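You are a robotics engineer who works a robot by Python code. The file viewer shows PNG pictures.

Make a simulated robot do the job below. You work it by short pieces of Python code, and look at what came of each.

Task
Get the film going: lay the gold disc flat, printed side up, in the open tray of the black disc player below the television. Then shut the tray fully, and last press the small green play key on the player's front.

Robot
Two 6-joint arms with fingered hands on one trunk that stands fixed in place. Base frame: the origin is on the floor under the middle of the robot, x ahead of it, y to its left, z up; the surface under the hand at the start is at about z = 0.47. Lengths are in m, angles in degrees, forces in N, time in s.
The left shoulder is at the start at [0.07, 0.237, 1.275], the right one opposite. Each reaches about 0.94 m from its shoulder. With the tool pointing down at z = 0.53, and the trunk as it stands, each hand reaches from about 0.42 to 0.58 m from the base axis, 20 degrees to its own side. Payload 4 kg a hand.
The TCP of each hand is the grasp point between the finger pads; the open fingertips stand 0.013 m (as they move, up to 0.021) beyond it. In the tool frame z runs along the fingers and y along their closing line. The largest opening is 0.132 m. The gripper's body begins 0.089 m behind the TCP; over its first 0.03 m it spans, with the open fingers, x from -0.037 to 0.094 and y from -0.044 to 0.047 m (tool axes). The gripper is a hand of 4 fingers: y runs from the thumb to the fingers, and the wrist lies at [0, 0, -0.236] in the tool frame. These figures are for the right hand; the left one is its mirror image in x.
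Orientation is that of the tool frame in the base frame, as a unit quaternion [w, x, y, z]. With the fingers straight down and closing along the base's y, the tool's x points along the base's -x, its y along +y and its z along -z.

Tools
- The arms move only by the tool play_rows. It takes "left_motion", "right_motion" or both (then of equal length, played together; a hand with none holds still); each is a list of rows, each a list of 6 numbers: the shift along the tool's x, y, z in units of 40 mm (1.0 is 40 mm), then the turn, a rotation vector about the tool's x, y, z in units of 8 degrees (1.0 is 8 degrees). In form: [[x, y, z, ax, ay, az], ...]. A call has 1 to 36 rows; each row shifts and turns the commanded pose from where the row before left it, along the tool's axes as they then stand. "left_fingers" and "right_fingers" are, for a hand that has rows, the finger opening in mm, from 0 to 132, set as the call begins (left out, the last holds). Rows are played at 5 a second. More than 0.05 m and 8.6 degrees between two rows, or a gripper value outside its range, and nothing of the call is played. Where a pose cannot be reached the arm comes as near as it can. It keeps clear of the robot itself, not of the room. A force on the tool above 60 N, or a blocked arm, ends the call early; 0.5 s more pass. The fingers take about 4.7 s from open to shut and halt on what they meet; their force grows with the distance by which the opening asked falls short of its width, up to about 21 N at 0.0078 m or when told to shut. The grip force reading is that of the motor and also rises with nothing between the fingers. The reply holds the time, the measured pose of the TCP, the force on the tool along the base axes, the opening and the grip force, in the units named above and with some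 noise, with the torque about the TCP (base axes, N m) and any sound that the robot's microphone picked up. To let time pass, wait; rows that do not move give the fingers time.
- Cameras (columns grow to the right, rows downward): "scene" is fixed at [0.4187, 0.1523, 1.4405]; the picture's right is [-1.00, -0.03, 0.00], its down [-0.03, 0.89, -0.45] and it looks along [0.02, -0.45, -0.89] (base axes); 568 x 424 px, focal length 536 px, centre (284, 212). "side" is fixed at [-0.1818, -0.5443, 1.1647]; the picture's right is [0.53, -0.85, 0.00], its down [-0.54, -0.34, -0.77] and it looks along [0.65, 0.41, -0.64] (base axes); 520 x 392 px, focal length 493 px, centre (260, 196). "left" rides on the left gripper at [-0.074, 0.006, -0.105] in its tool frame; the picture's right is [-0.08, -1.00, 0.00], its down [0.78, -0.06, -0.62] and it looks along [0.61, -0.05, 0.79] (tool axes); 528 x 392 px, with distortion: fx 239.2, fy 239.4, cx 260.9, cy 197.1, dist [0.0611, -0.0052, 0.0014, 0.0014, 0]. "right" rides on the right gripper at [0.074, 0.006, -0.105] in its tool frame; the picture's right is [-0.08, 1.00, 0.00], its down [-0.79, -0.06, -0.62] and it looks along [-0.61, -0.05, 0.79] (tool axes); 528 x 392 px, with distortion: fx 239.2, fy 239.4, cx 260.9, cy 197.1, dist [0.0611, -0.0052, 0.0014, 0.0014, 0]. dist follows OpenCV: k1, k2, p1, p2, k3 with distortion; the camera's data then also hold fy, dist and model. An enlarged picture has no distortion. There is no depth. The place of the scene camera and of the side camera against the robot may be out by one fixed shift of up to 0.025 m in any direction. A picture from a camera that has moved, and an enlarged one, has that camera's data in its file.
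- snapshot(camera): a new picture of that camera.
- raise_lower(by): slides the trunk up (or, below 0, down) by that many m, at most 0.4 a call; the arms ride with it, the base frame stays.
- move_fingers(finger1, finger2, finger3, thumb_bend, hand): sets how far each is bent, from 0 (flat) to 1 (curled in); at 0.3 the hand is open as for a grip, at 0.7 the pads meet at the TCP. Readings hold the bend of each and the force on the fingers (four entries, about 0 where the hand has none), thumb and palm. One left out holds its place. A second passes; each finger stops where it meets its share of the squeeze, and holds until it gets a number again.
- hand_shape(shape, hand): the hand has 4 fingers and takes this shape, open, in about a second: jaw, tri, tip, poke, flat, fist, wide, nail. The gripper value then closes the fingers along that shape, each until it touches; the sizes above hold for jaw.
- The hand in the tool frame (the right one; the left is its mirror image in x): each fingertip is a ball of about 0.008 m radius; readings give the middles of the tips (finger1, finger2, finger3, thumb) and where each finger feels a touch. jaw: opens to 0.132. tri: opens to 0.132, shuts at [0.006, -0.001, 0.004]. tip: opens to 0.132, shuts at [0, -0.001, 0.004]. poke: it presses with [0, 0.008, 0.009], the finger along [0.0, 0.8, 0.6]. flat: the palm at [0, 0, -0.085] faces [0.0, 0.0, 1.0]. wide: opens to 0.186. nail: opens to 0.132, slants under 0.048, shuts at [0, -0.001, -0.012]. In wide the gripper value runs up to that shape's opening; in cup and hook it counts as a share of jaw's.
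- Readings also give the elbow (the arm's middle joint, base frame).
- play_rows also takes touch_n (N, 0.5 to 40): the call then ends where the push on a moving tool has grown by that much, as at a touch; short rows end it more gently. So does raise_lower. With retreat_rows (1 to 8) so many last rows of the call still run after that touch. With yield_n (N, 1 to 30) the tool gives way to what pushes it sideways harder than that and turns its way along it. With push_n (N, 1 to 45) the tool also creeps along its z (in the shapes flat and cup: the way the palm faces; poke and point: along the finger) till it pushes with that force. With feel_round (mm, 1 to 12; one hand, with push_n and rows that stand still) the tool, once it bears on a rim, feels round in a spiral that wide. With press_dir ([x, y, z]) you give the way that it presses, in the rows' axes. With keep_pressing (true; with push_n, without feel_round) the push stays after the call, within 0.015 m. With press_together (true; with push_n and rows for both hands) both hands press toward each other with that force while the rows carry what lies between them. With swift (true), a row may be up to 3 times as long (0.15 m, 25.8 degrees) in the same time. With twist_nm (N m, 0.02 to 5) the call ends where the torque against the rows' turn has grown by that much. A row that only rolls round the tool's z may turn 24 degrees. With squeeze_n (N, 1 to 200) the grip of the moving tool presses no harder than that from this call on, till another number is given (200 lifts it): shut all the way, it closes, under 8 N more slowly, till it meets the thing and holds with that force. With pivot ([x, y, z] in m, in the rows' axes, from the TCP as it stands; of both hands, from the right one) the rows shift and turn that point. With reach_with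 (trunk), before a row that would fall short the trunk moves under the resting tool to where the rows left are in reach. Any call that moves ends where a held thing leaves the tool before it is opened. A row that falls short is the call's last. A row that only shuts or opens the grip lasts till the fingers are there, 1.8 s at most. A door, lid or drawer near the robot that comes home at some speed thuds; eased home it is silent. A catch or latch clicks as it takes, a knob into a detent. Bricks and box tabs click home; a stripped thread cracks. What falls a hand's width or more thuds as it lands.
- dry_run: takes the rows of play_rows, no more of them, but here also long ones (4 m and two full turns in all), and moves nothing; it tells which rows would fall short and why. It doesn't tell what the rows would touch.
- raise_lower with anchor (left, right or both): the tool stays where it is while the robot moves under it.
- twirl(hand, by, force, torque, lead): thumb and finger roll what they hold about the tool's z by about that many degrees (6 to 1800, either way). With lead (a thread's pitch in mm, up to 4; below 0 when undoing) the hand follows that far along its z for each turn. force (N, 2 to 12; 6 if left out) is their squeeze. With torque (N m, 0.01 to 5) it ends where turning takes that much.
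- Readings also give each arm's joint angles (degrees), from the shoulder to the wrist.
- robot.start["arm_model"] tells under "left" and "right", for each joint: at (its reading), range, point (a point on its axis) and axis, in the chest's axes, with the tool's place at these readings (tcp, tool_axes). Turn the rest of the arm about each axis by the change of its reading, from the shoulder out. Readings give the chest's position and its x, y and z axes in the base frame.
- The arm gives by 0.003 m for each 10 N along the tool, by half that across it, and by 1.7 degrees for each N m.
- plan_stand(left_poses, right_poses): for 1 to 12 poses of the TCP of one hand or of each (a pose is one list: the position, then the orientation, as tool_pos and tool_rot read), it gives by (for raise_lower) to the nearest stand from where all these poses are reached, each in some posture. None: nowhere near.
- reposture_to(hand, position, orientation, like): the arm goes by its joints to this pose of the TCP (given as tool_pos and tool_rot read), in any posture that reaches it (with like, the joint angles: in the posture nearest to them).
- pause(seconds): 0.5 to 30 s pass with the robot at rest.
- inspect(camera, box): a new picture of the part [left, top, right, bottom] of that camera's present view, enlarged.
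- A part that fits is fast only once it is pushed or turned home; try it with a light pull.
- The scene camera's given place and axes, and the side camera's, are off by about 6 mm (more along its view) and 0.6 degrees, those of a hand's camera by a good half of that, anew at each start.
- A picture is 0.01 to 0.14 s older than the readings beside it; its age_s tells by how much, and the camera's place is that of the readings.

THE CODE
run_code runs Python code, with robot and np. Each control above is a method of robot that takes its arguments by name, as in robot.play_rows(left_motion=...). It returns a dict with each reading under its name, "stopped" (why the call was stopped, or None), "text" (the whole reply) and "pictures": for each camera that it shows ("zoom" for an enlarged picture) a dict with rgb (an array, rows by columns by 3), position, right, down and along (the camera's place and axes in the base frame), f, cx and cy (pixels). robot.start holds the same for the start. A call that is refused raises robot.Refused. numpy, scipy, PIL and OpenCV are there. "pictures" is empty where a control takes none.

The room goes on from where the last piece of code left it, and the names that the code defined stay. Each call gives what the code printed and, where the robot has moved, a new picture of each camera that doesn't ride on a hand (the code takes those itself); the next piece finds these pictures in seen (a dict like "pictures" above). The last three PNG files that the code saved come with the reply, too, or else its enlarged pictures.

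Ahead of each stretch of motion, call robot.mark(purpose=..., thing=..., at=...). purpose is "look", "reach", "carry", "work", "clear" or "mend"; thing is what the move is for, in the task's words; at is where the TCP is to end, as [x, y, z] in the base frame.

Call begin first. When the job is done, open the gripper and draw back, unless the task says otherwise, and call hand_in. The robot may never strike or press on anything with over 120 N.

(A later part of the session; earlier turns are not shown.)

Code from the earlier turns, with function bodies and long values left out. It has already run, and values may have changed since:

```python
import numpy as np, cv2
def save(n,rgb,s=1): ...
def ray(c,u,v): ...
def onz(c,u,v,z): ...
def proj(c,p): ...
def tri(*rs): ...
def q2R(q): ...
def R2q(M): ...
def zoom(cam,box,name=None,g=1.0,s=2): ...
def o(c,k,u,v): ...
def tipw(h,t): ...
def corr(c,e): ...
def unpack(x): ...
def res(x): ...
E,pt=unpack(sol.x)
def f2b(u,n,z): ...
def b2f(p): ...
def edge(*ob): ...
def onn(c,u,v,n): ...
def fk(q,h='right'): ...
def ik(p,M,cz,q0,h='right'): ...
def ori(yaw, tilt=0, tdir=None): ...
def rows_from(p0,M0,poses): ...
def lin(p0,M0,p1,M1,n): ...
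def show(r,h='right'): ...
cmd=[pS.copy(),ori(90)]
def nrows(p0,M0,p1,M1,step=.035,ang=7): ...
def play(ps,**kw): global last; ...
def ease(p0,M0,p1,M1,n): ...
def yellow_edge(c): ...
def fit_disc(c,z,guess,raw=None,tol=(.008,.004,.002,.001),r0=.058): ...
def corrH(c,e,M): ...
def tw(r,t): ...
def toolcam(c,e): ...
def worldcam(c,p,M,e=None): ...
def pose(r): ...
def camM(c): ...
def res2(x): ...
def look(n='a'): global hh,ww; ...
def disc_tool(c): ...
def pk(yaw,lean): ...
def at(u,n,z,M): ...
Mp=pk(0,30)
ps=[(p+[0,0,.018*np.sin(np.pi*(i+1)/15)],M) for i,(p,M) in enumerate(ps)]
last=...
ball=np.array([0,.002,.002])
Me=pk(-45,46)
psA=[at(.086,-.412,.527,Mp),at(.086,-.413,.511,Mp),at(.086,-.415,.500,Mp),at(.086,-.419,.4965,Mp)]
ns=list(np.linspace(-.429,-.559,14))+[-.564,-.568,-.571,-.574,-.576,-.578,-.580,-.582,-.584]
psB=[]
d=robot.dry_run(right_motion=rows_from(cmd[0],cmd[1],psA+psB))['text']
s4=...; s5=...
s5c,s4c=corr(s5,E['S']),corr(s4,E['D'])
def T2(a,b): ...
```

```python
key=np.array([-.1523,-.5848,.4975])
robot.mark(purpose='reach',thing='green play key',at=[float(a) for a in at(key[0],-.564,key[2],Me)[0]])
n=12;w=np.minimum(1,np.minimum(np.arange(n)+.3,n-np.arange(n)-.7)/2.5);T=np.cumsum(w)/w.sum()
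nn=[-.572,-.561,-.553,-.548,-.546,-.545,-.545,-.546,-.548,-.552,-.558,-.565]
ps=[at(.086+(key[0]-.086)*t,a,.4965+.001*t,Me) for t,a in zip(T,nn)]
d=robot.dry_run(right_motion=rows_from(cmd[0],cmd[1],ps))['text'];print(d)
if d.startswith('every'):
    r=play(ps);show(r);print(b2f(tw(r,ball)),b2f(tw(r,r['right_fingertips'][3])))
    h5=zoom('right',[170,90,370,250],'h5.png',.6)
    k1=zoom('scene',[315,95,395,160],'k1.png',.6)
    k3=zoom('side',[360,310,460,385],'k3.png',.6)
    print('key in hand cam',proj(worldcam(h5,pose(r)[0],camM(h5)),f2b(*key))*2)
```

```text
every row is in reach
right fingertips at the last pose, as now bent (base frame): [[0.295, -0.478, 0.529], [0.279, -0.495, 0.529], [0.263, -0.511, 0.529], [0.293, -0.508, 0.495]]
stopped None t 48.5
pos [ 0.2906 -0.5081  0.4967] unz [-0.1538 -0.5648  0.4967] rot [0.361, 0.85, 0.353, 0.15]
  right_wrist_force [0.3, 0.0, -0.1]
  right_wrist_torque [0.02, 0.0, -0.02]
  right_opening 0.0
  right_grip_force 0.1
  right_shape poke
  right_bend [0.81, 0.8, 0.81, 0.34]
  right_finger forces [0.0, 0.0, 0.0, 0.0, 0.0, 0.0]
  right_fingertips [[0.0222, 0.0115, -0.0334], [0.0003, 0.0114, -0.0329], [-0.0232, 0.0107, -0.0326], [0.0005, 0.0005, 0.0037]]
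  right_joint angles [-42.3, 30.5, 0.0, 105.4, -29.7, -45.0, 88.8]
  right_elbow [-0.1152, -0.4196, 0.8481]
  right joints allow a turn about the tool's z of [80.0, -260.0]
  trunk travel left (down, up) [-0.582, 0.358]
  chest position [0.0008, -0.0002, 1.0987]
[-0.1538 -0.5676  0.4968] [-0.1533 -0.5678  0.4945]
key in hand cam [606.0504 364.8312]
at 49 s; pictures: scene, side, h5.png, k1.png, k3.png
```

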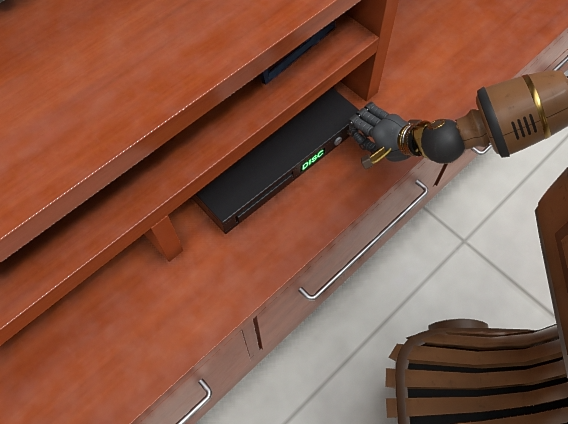

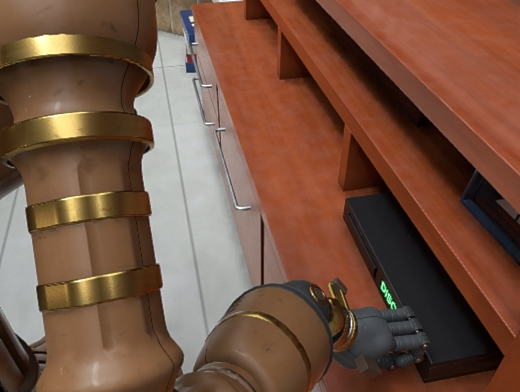

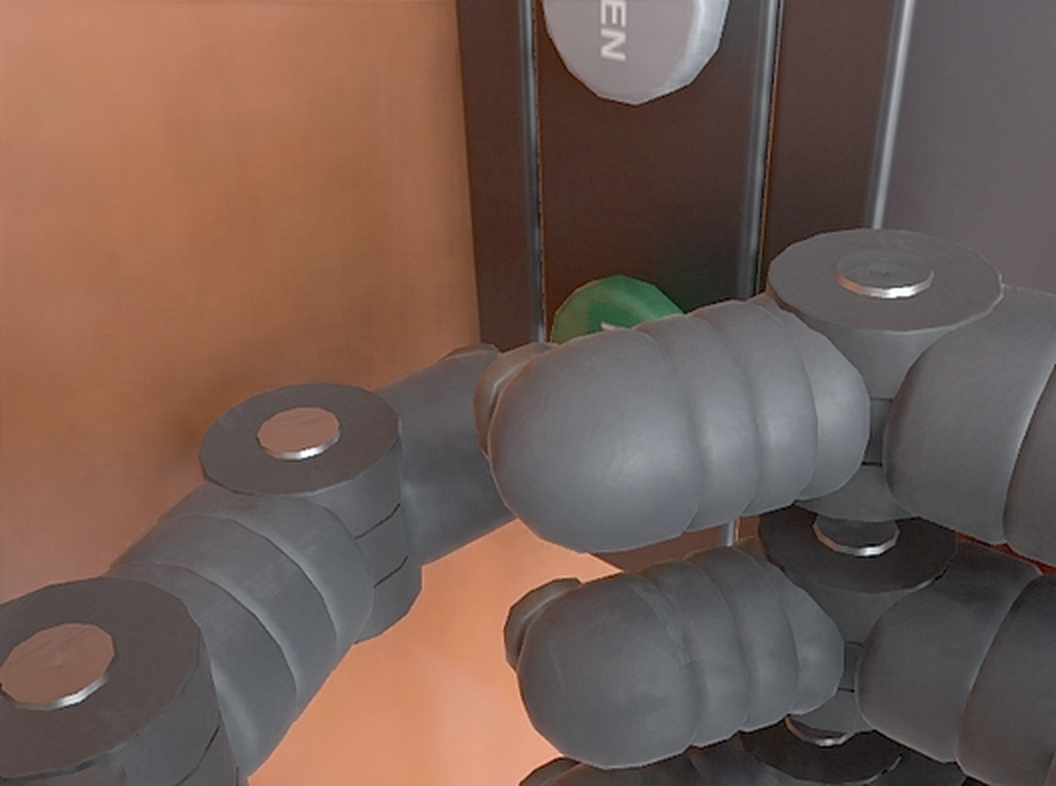

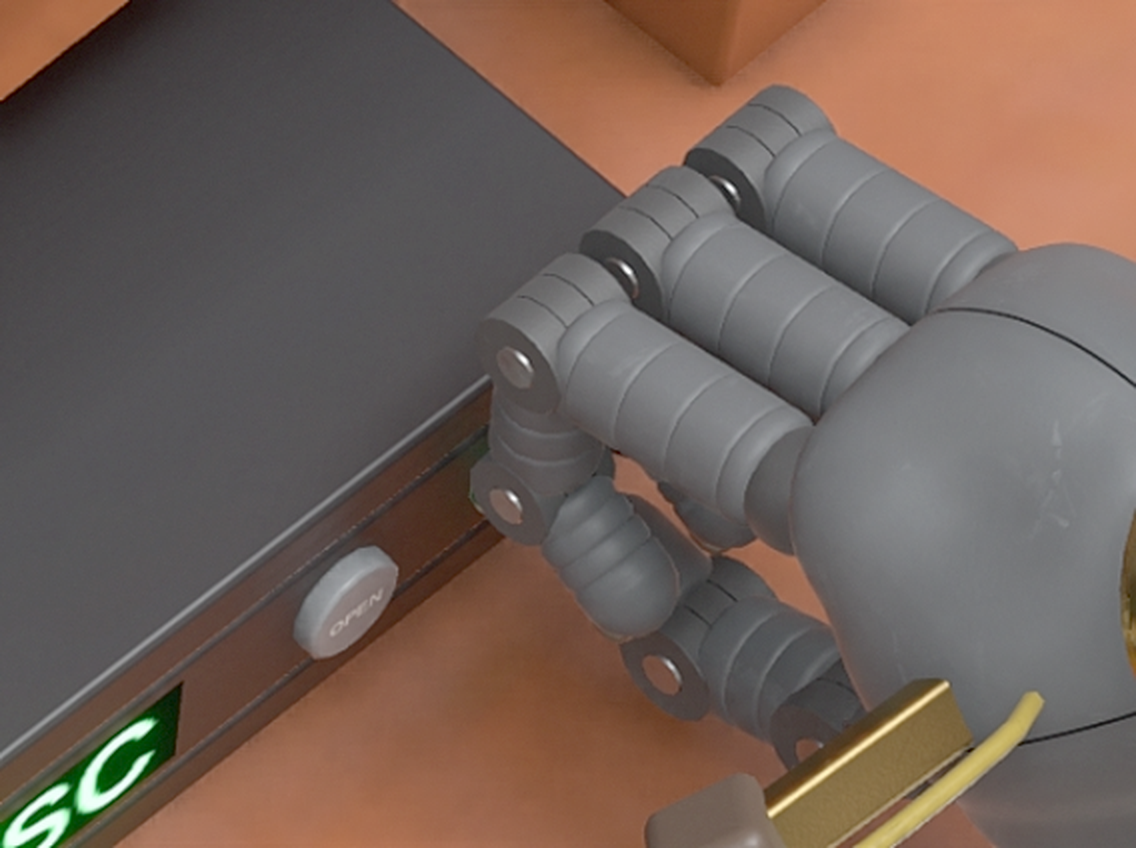

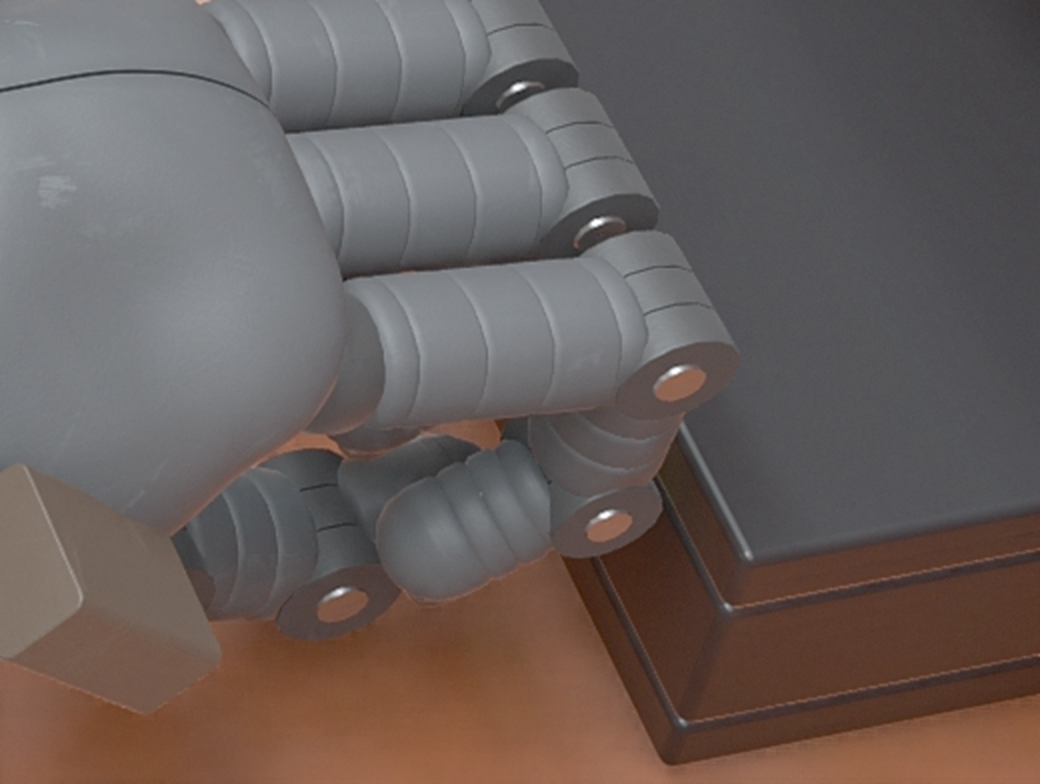

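```python
robot.mark(purpose='work',thing='green play key',at=[float(a) for a in at(key[0],-.580,.4995,Me)[0]])
ps=[at(key[0]+.0005,a,.4995,Me) for a in[-.569,-.572,-.574,-.5755,-.577,-.578,-.579,-.580]]
r=play(ps,touch_n=4.5);show(r);print(b2f(tw(r,r['right_fingertips'][3])));print(r['text'][-200:])
h5=zoom('right',[170,90,370,250],'h5.png',.6)
s5=zoom('scene',[215,100,385,250],'s5.png',.6)
```

```text
stopped stopped in row 8 (right hand): the force on the tool changed by as much as was asked; the commanded pose now lies on the row's line, as far along as the tool got t 50.8
pos [ 0.3004 -0.5149  0.5004] unz [-0.1517 -0.5765  0.5004] rot [0.361, 0.85, 0.353, 0.15]
  right_wrist_force [-0.9, 1.8, 0.0]
  right_wrist_torque [0.03, -0.01, -0.02]
  right_opening 0.0
  right_grip_force 0.1
  right_shape poke
  right_bend [0.81, 0.8, 0.81, 0.34]
  right_finger forces [0.0, 0.1, 0.0, 0.0, 1.9, 0.0]
  right_fingertips [[0.0222, 0.0115, -0.0334], [0.0003, 0.0114, -0.0329], [-0.0232, 0.0107, -0.0326], [-0.0002, 0.0003, 0.0038]]
  right_touch [None, None, None, [-0.0062, 0.0023, 0.0147]]
  right_joint angles [-41.1, 31.6, 0.0, 104.9, -27.9, -45.3, 88.0]
  right_elbow [-0.1036, -0.4269, 0.8478]
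  right joints allow a turn about the tool's z of [80.0, -260.0]
  trunk travel left (down, up) [-0.582, 0.358]
  chest position [0.0005, 0.0, 1.0987]
  heard click
  stopped in row 8 (right hand) the force on the tool changed by as much as was asked; the commanded pose now lies on the row's line, as far along as the tool got
[-0.1519 -0.5794  0.498 ]
001], [0.0, 0.0001, 1.0]]
heard: click
stopped in row 8 (right hand): the force on the tool changed by as much as was asked; the commanded pose now lies on the row's line, as far along as the tool got
at 51 s; pictures: scene, side, h5.png, s5.png
```

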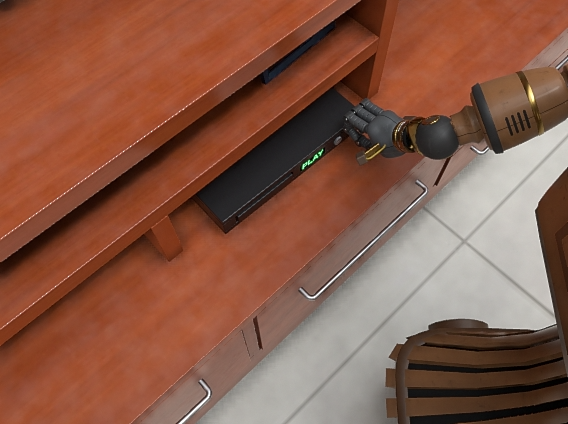

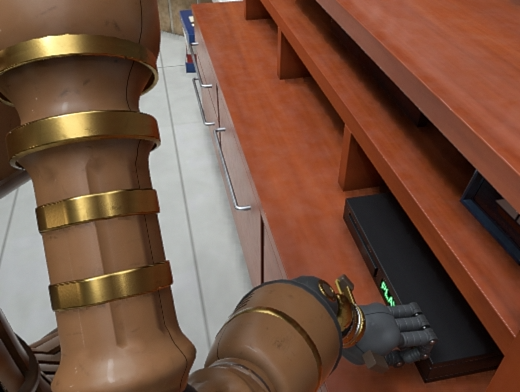

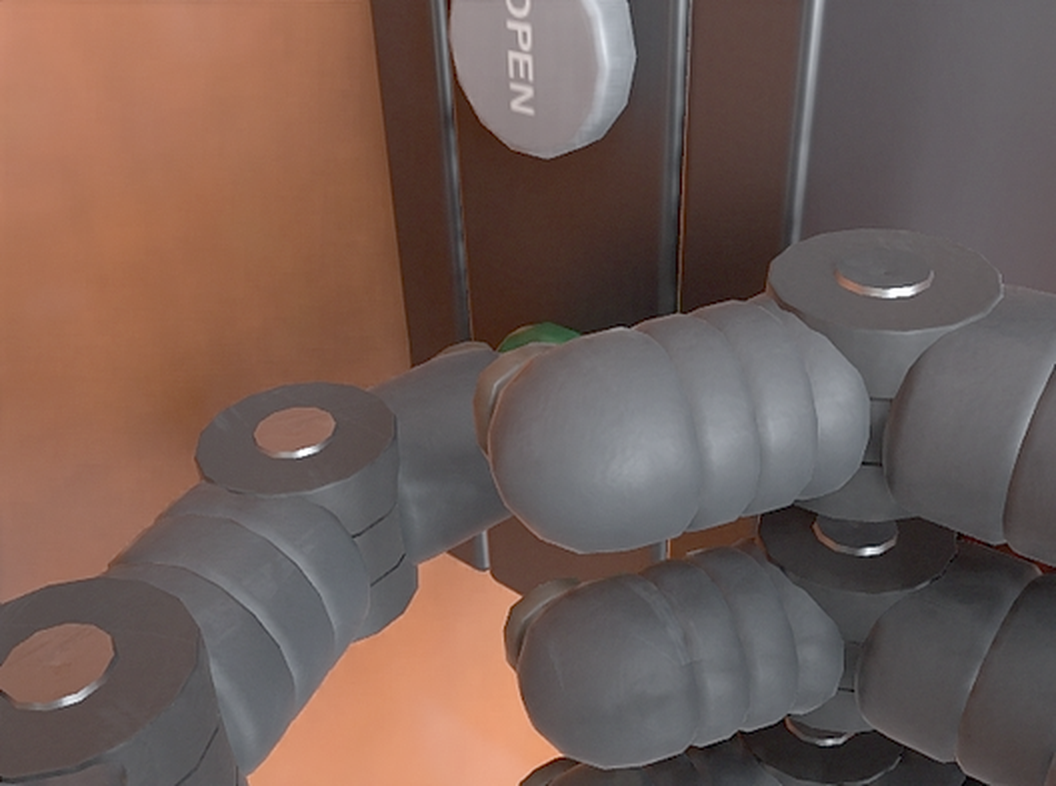

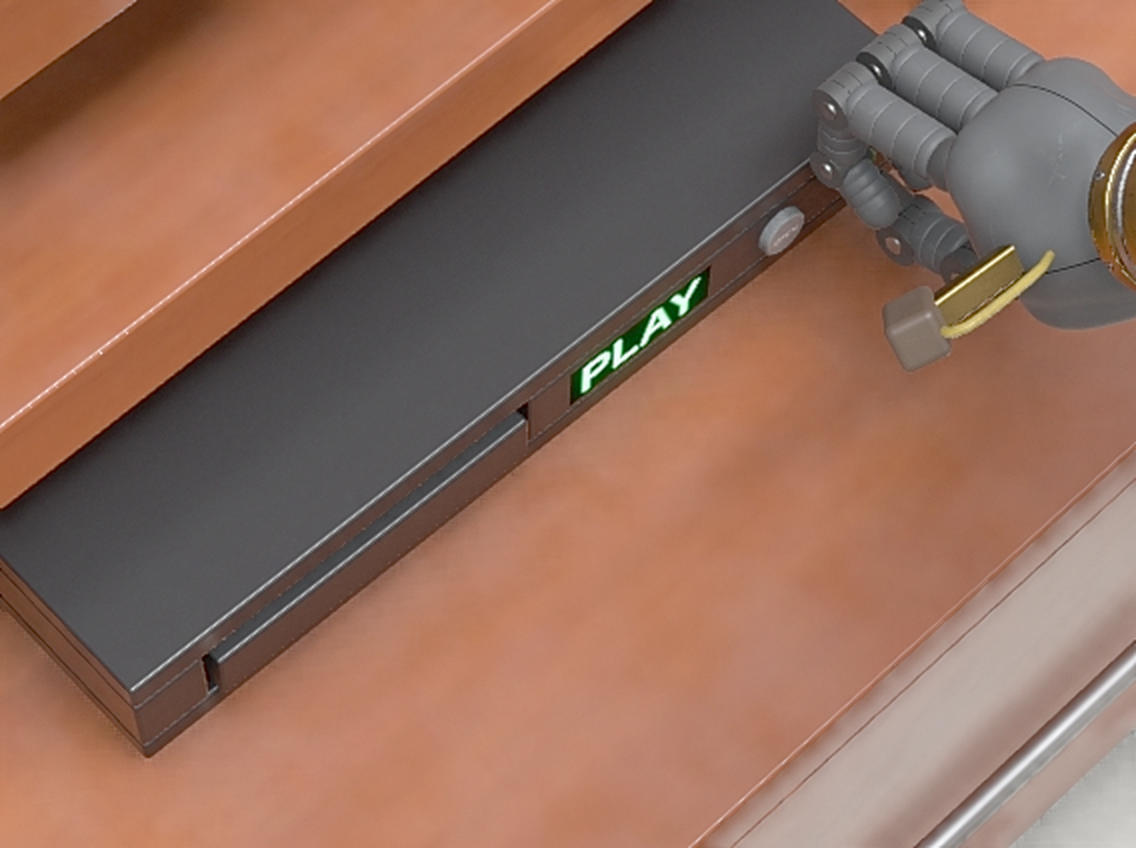

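```python
cmd[0]=pose(last)[0].copy()
end=at(-.13,-.49,.61,pk(-45,22))
robot.mark(purpose='clear',thing='disc player',at=[float(a) for a in end[0]])
a=at(key[0],-.568,.501,Me);b=at(key[0]+.001,-.552,.508,Me)
ps=[a,b]+lin(*b,*end,6)
d=robot.dry_run(right_motion=rows_from(cmd[0],cmd[1],ps))['text'];print(d)
if d.startswith('every'):
    r=play(ps);print(r['stopped'])
    last=robot.hand_shape(shape='jaw',hand='right');show(last)
    s5=zoom('scene',[205,90,395,250],'s5.png',.6)
    k2=zoom('scene',[205,190,275,245],'k2.png',.5)
    h5=robot.snapshot(camera='right')['pictures']['right'];save('h5.png',h5['rgb'],2)
```

```text
every row is in reach
right fingertips at the last pose, as now bent (base frame): [[0.267, -0.419, 0.645], [0.251, -0.435, 0.645], [0.235, -0.452, 0.645], [0.254, -0.438, 0.607]]
None
stopped None t 54.0
pos [ 0.2524 -0.4354  0.6098] unz [-0.1294 -0.4863  0.6098] rot [0.176, 0.906, 0.378, 0.073]
  right_wrist_force [-0.3, 0.3, 0.7]
  right_wrist_torque [0.01, -0.01, 0.03]
  right_opening 0.1316
  right_grip_force 0.0
  right_shape jaw
  right_bend [0.31, 0.31, 0.31, 0.3]
  right_finger forces [0.1, 0.1, 0.0, 0.0, 0.0, 0.0]
  right_fingertips [[0.0229, 0.0718, 0.0061], [-0.0002, 0.0725, 0.0059], [-0.023, 0.0715, 0.0057], [-0.0002, -0.0723, 0.0054]]
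  right_joint angles [-61.1, 78.7, 0.0, 135.1, 10.3, -63.1, 113.3]
  right_elbow [0.023, -0.5891, 1.0377]
  trunk travel left (down, up) [-0.582, 0.358]
  chest position [0.0007, -0.0002, 1.0987]
at 54 s; pictures: scene, side, s5.png, k2.png, h5.png
```

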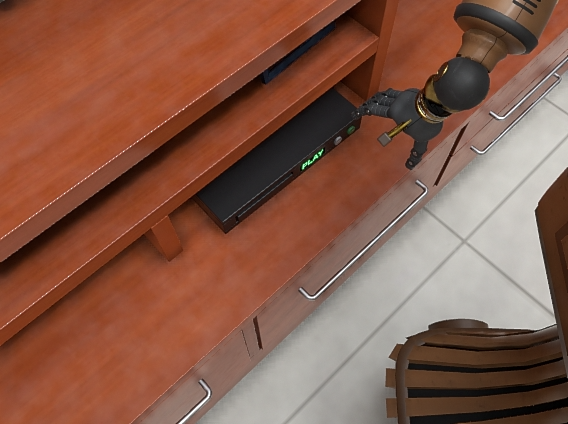

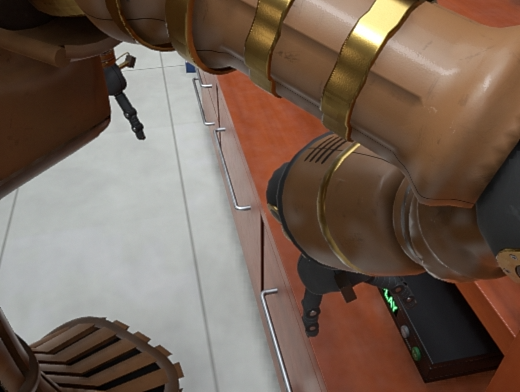

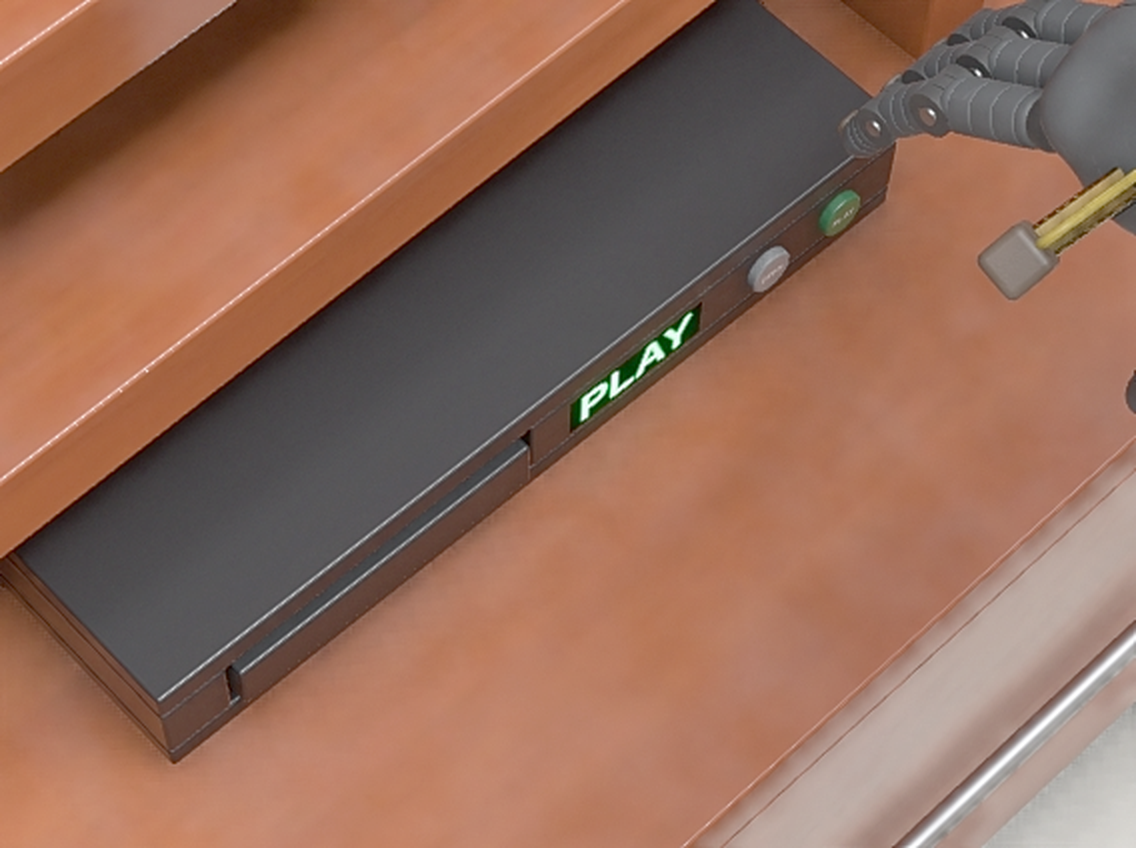

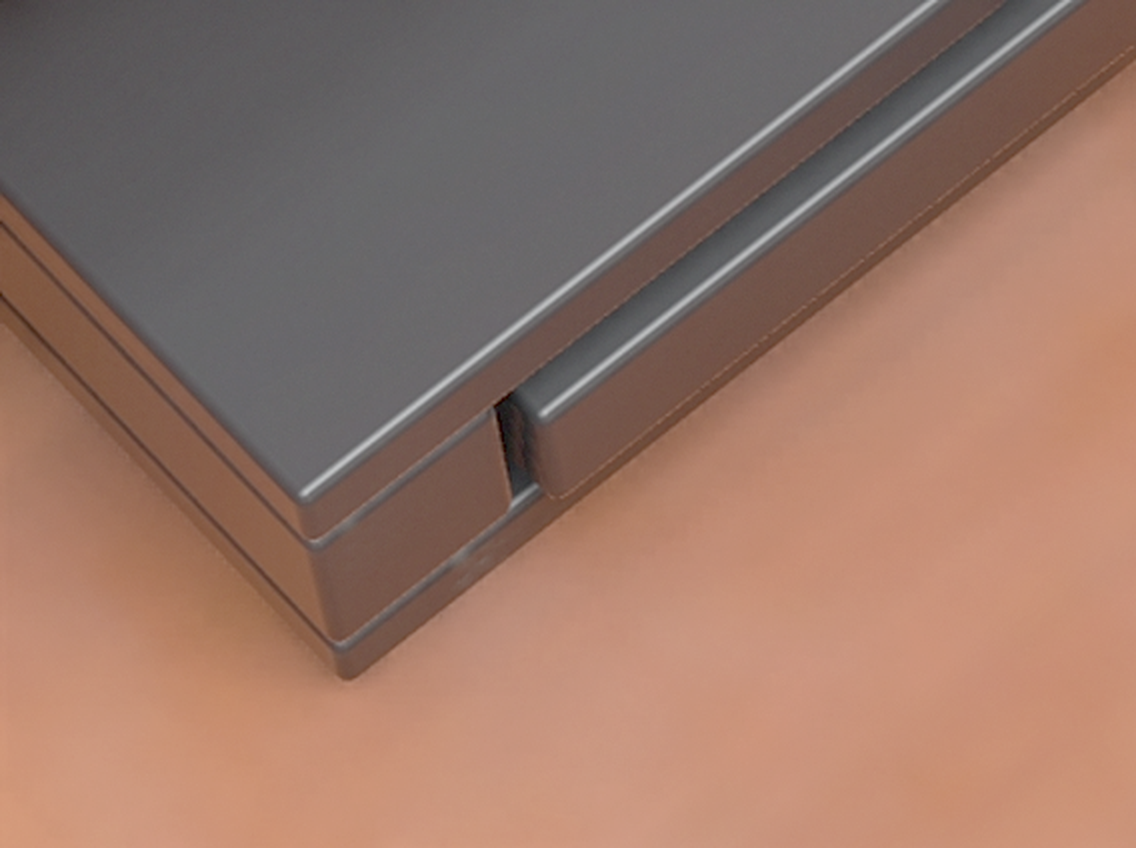

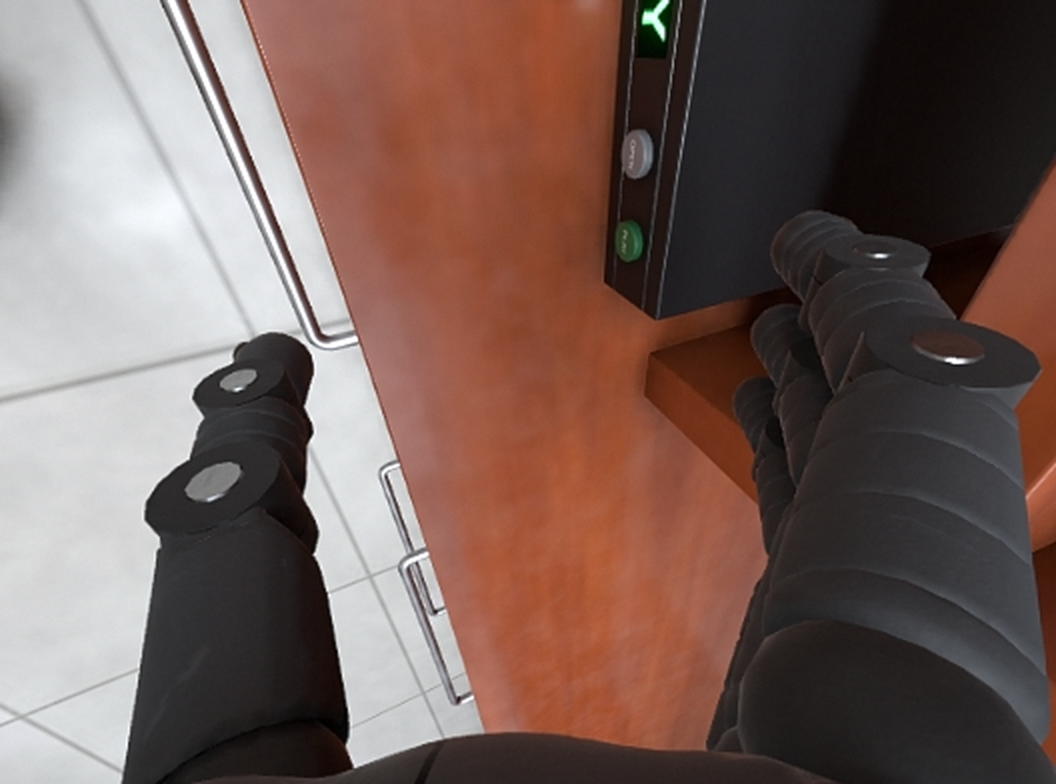

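Request:
hand_in()

```text
Handed in.
```

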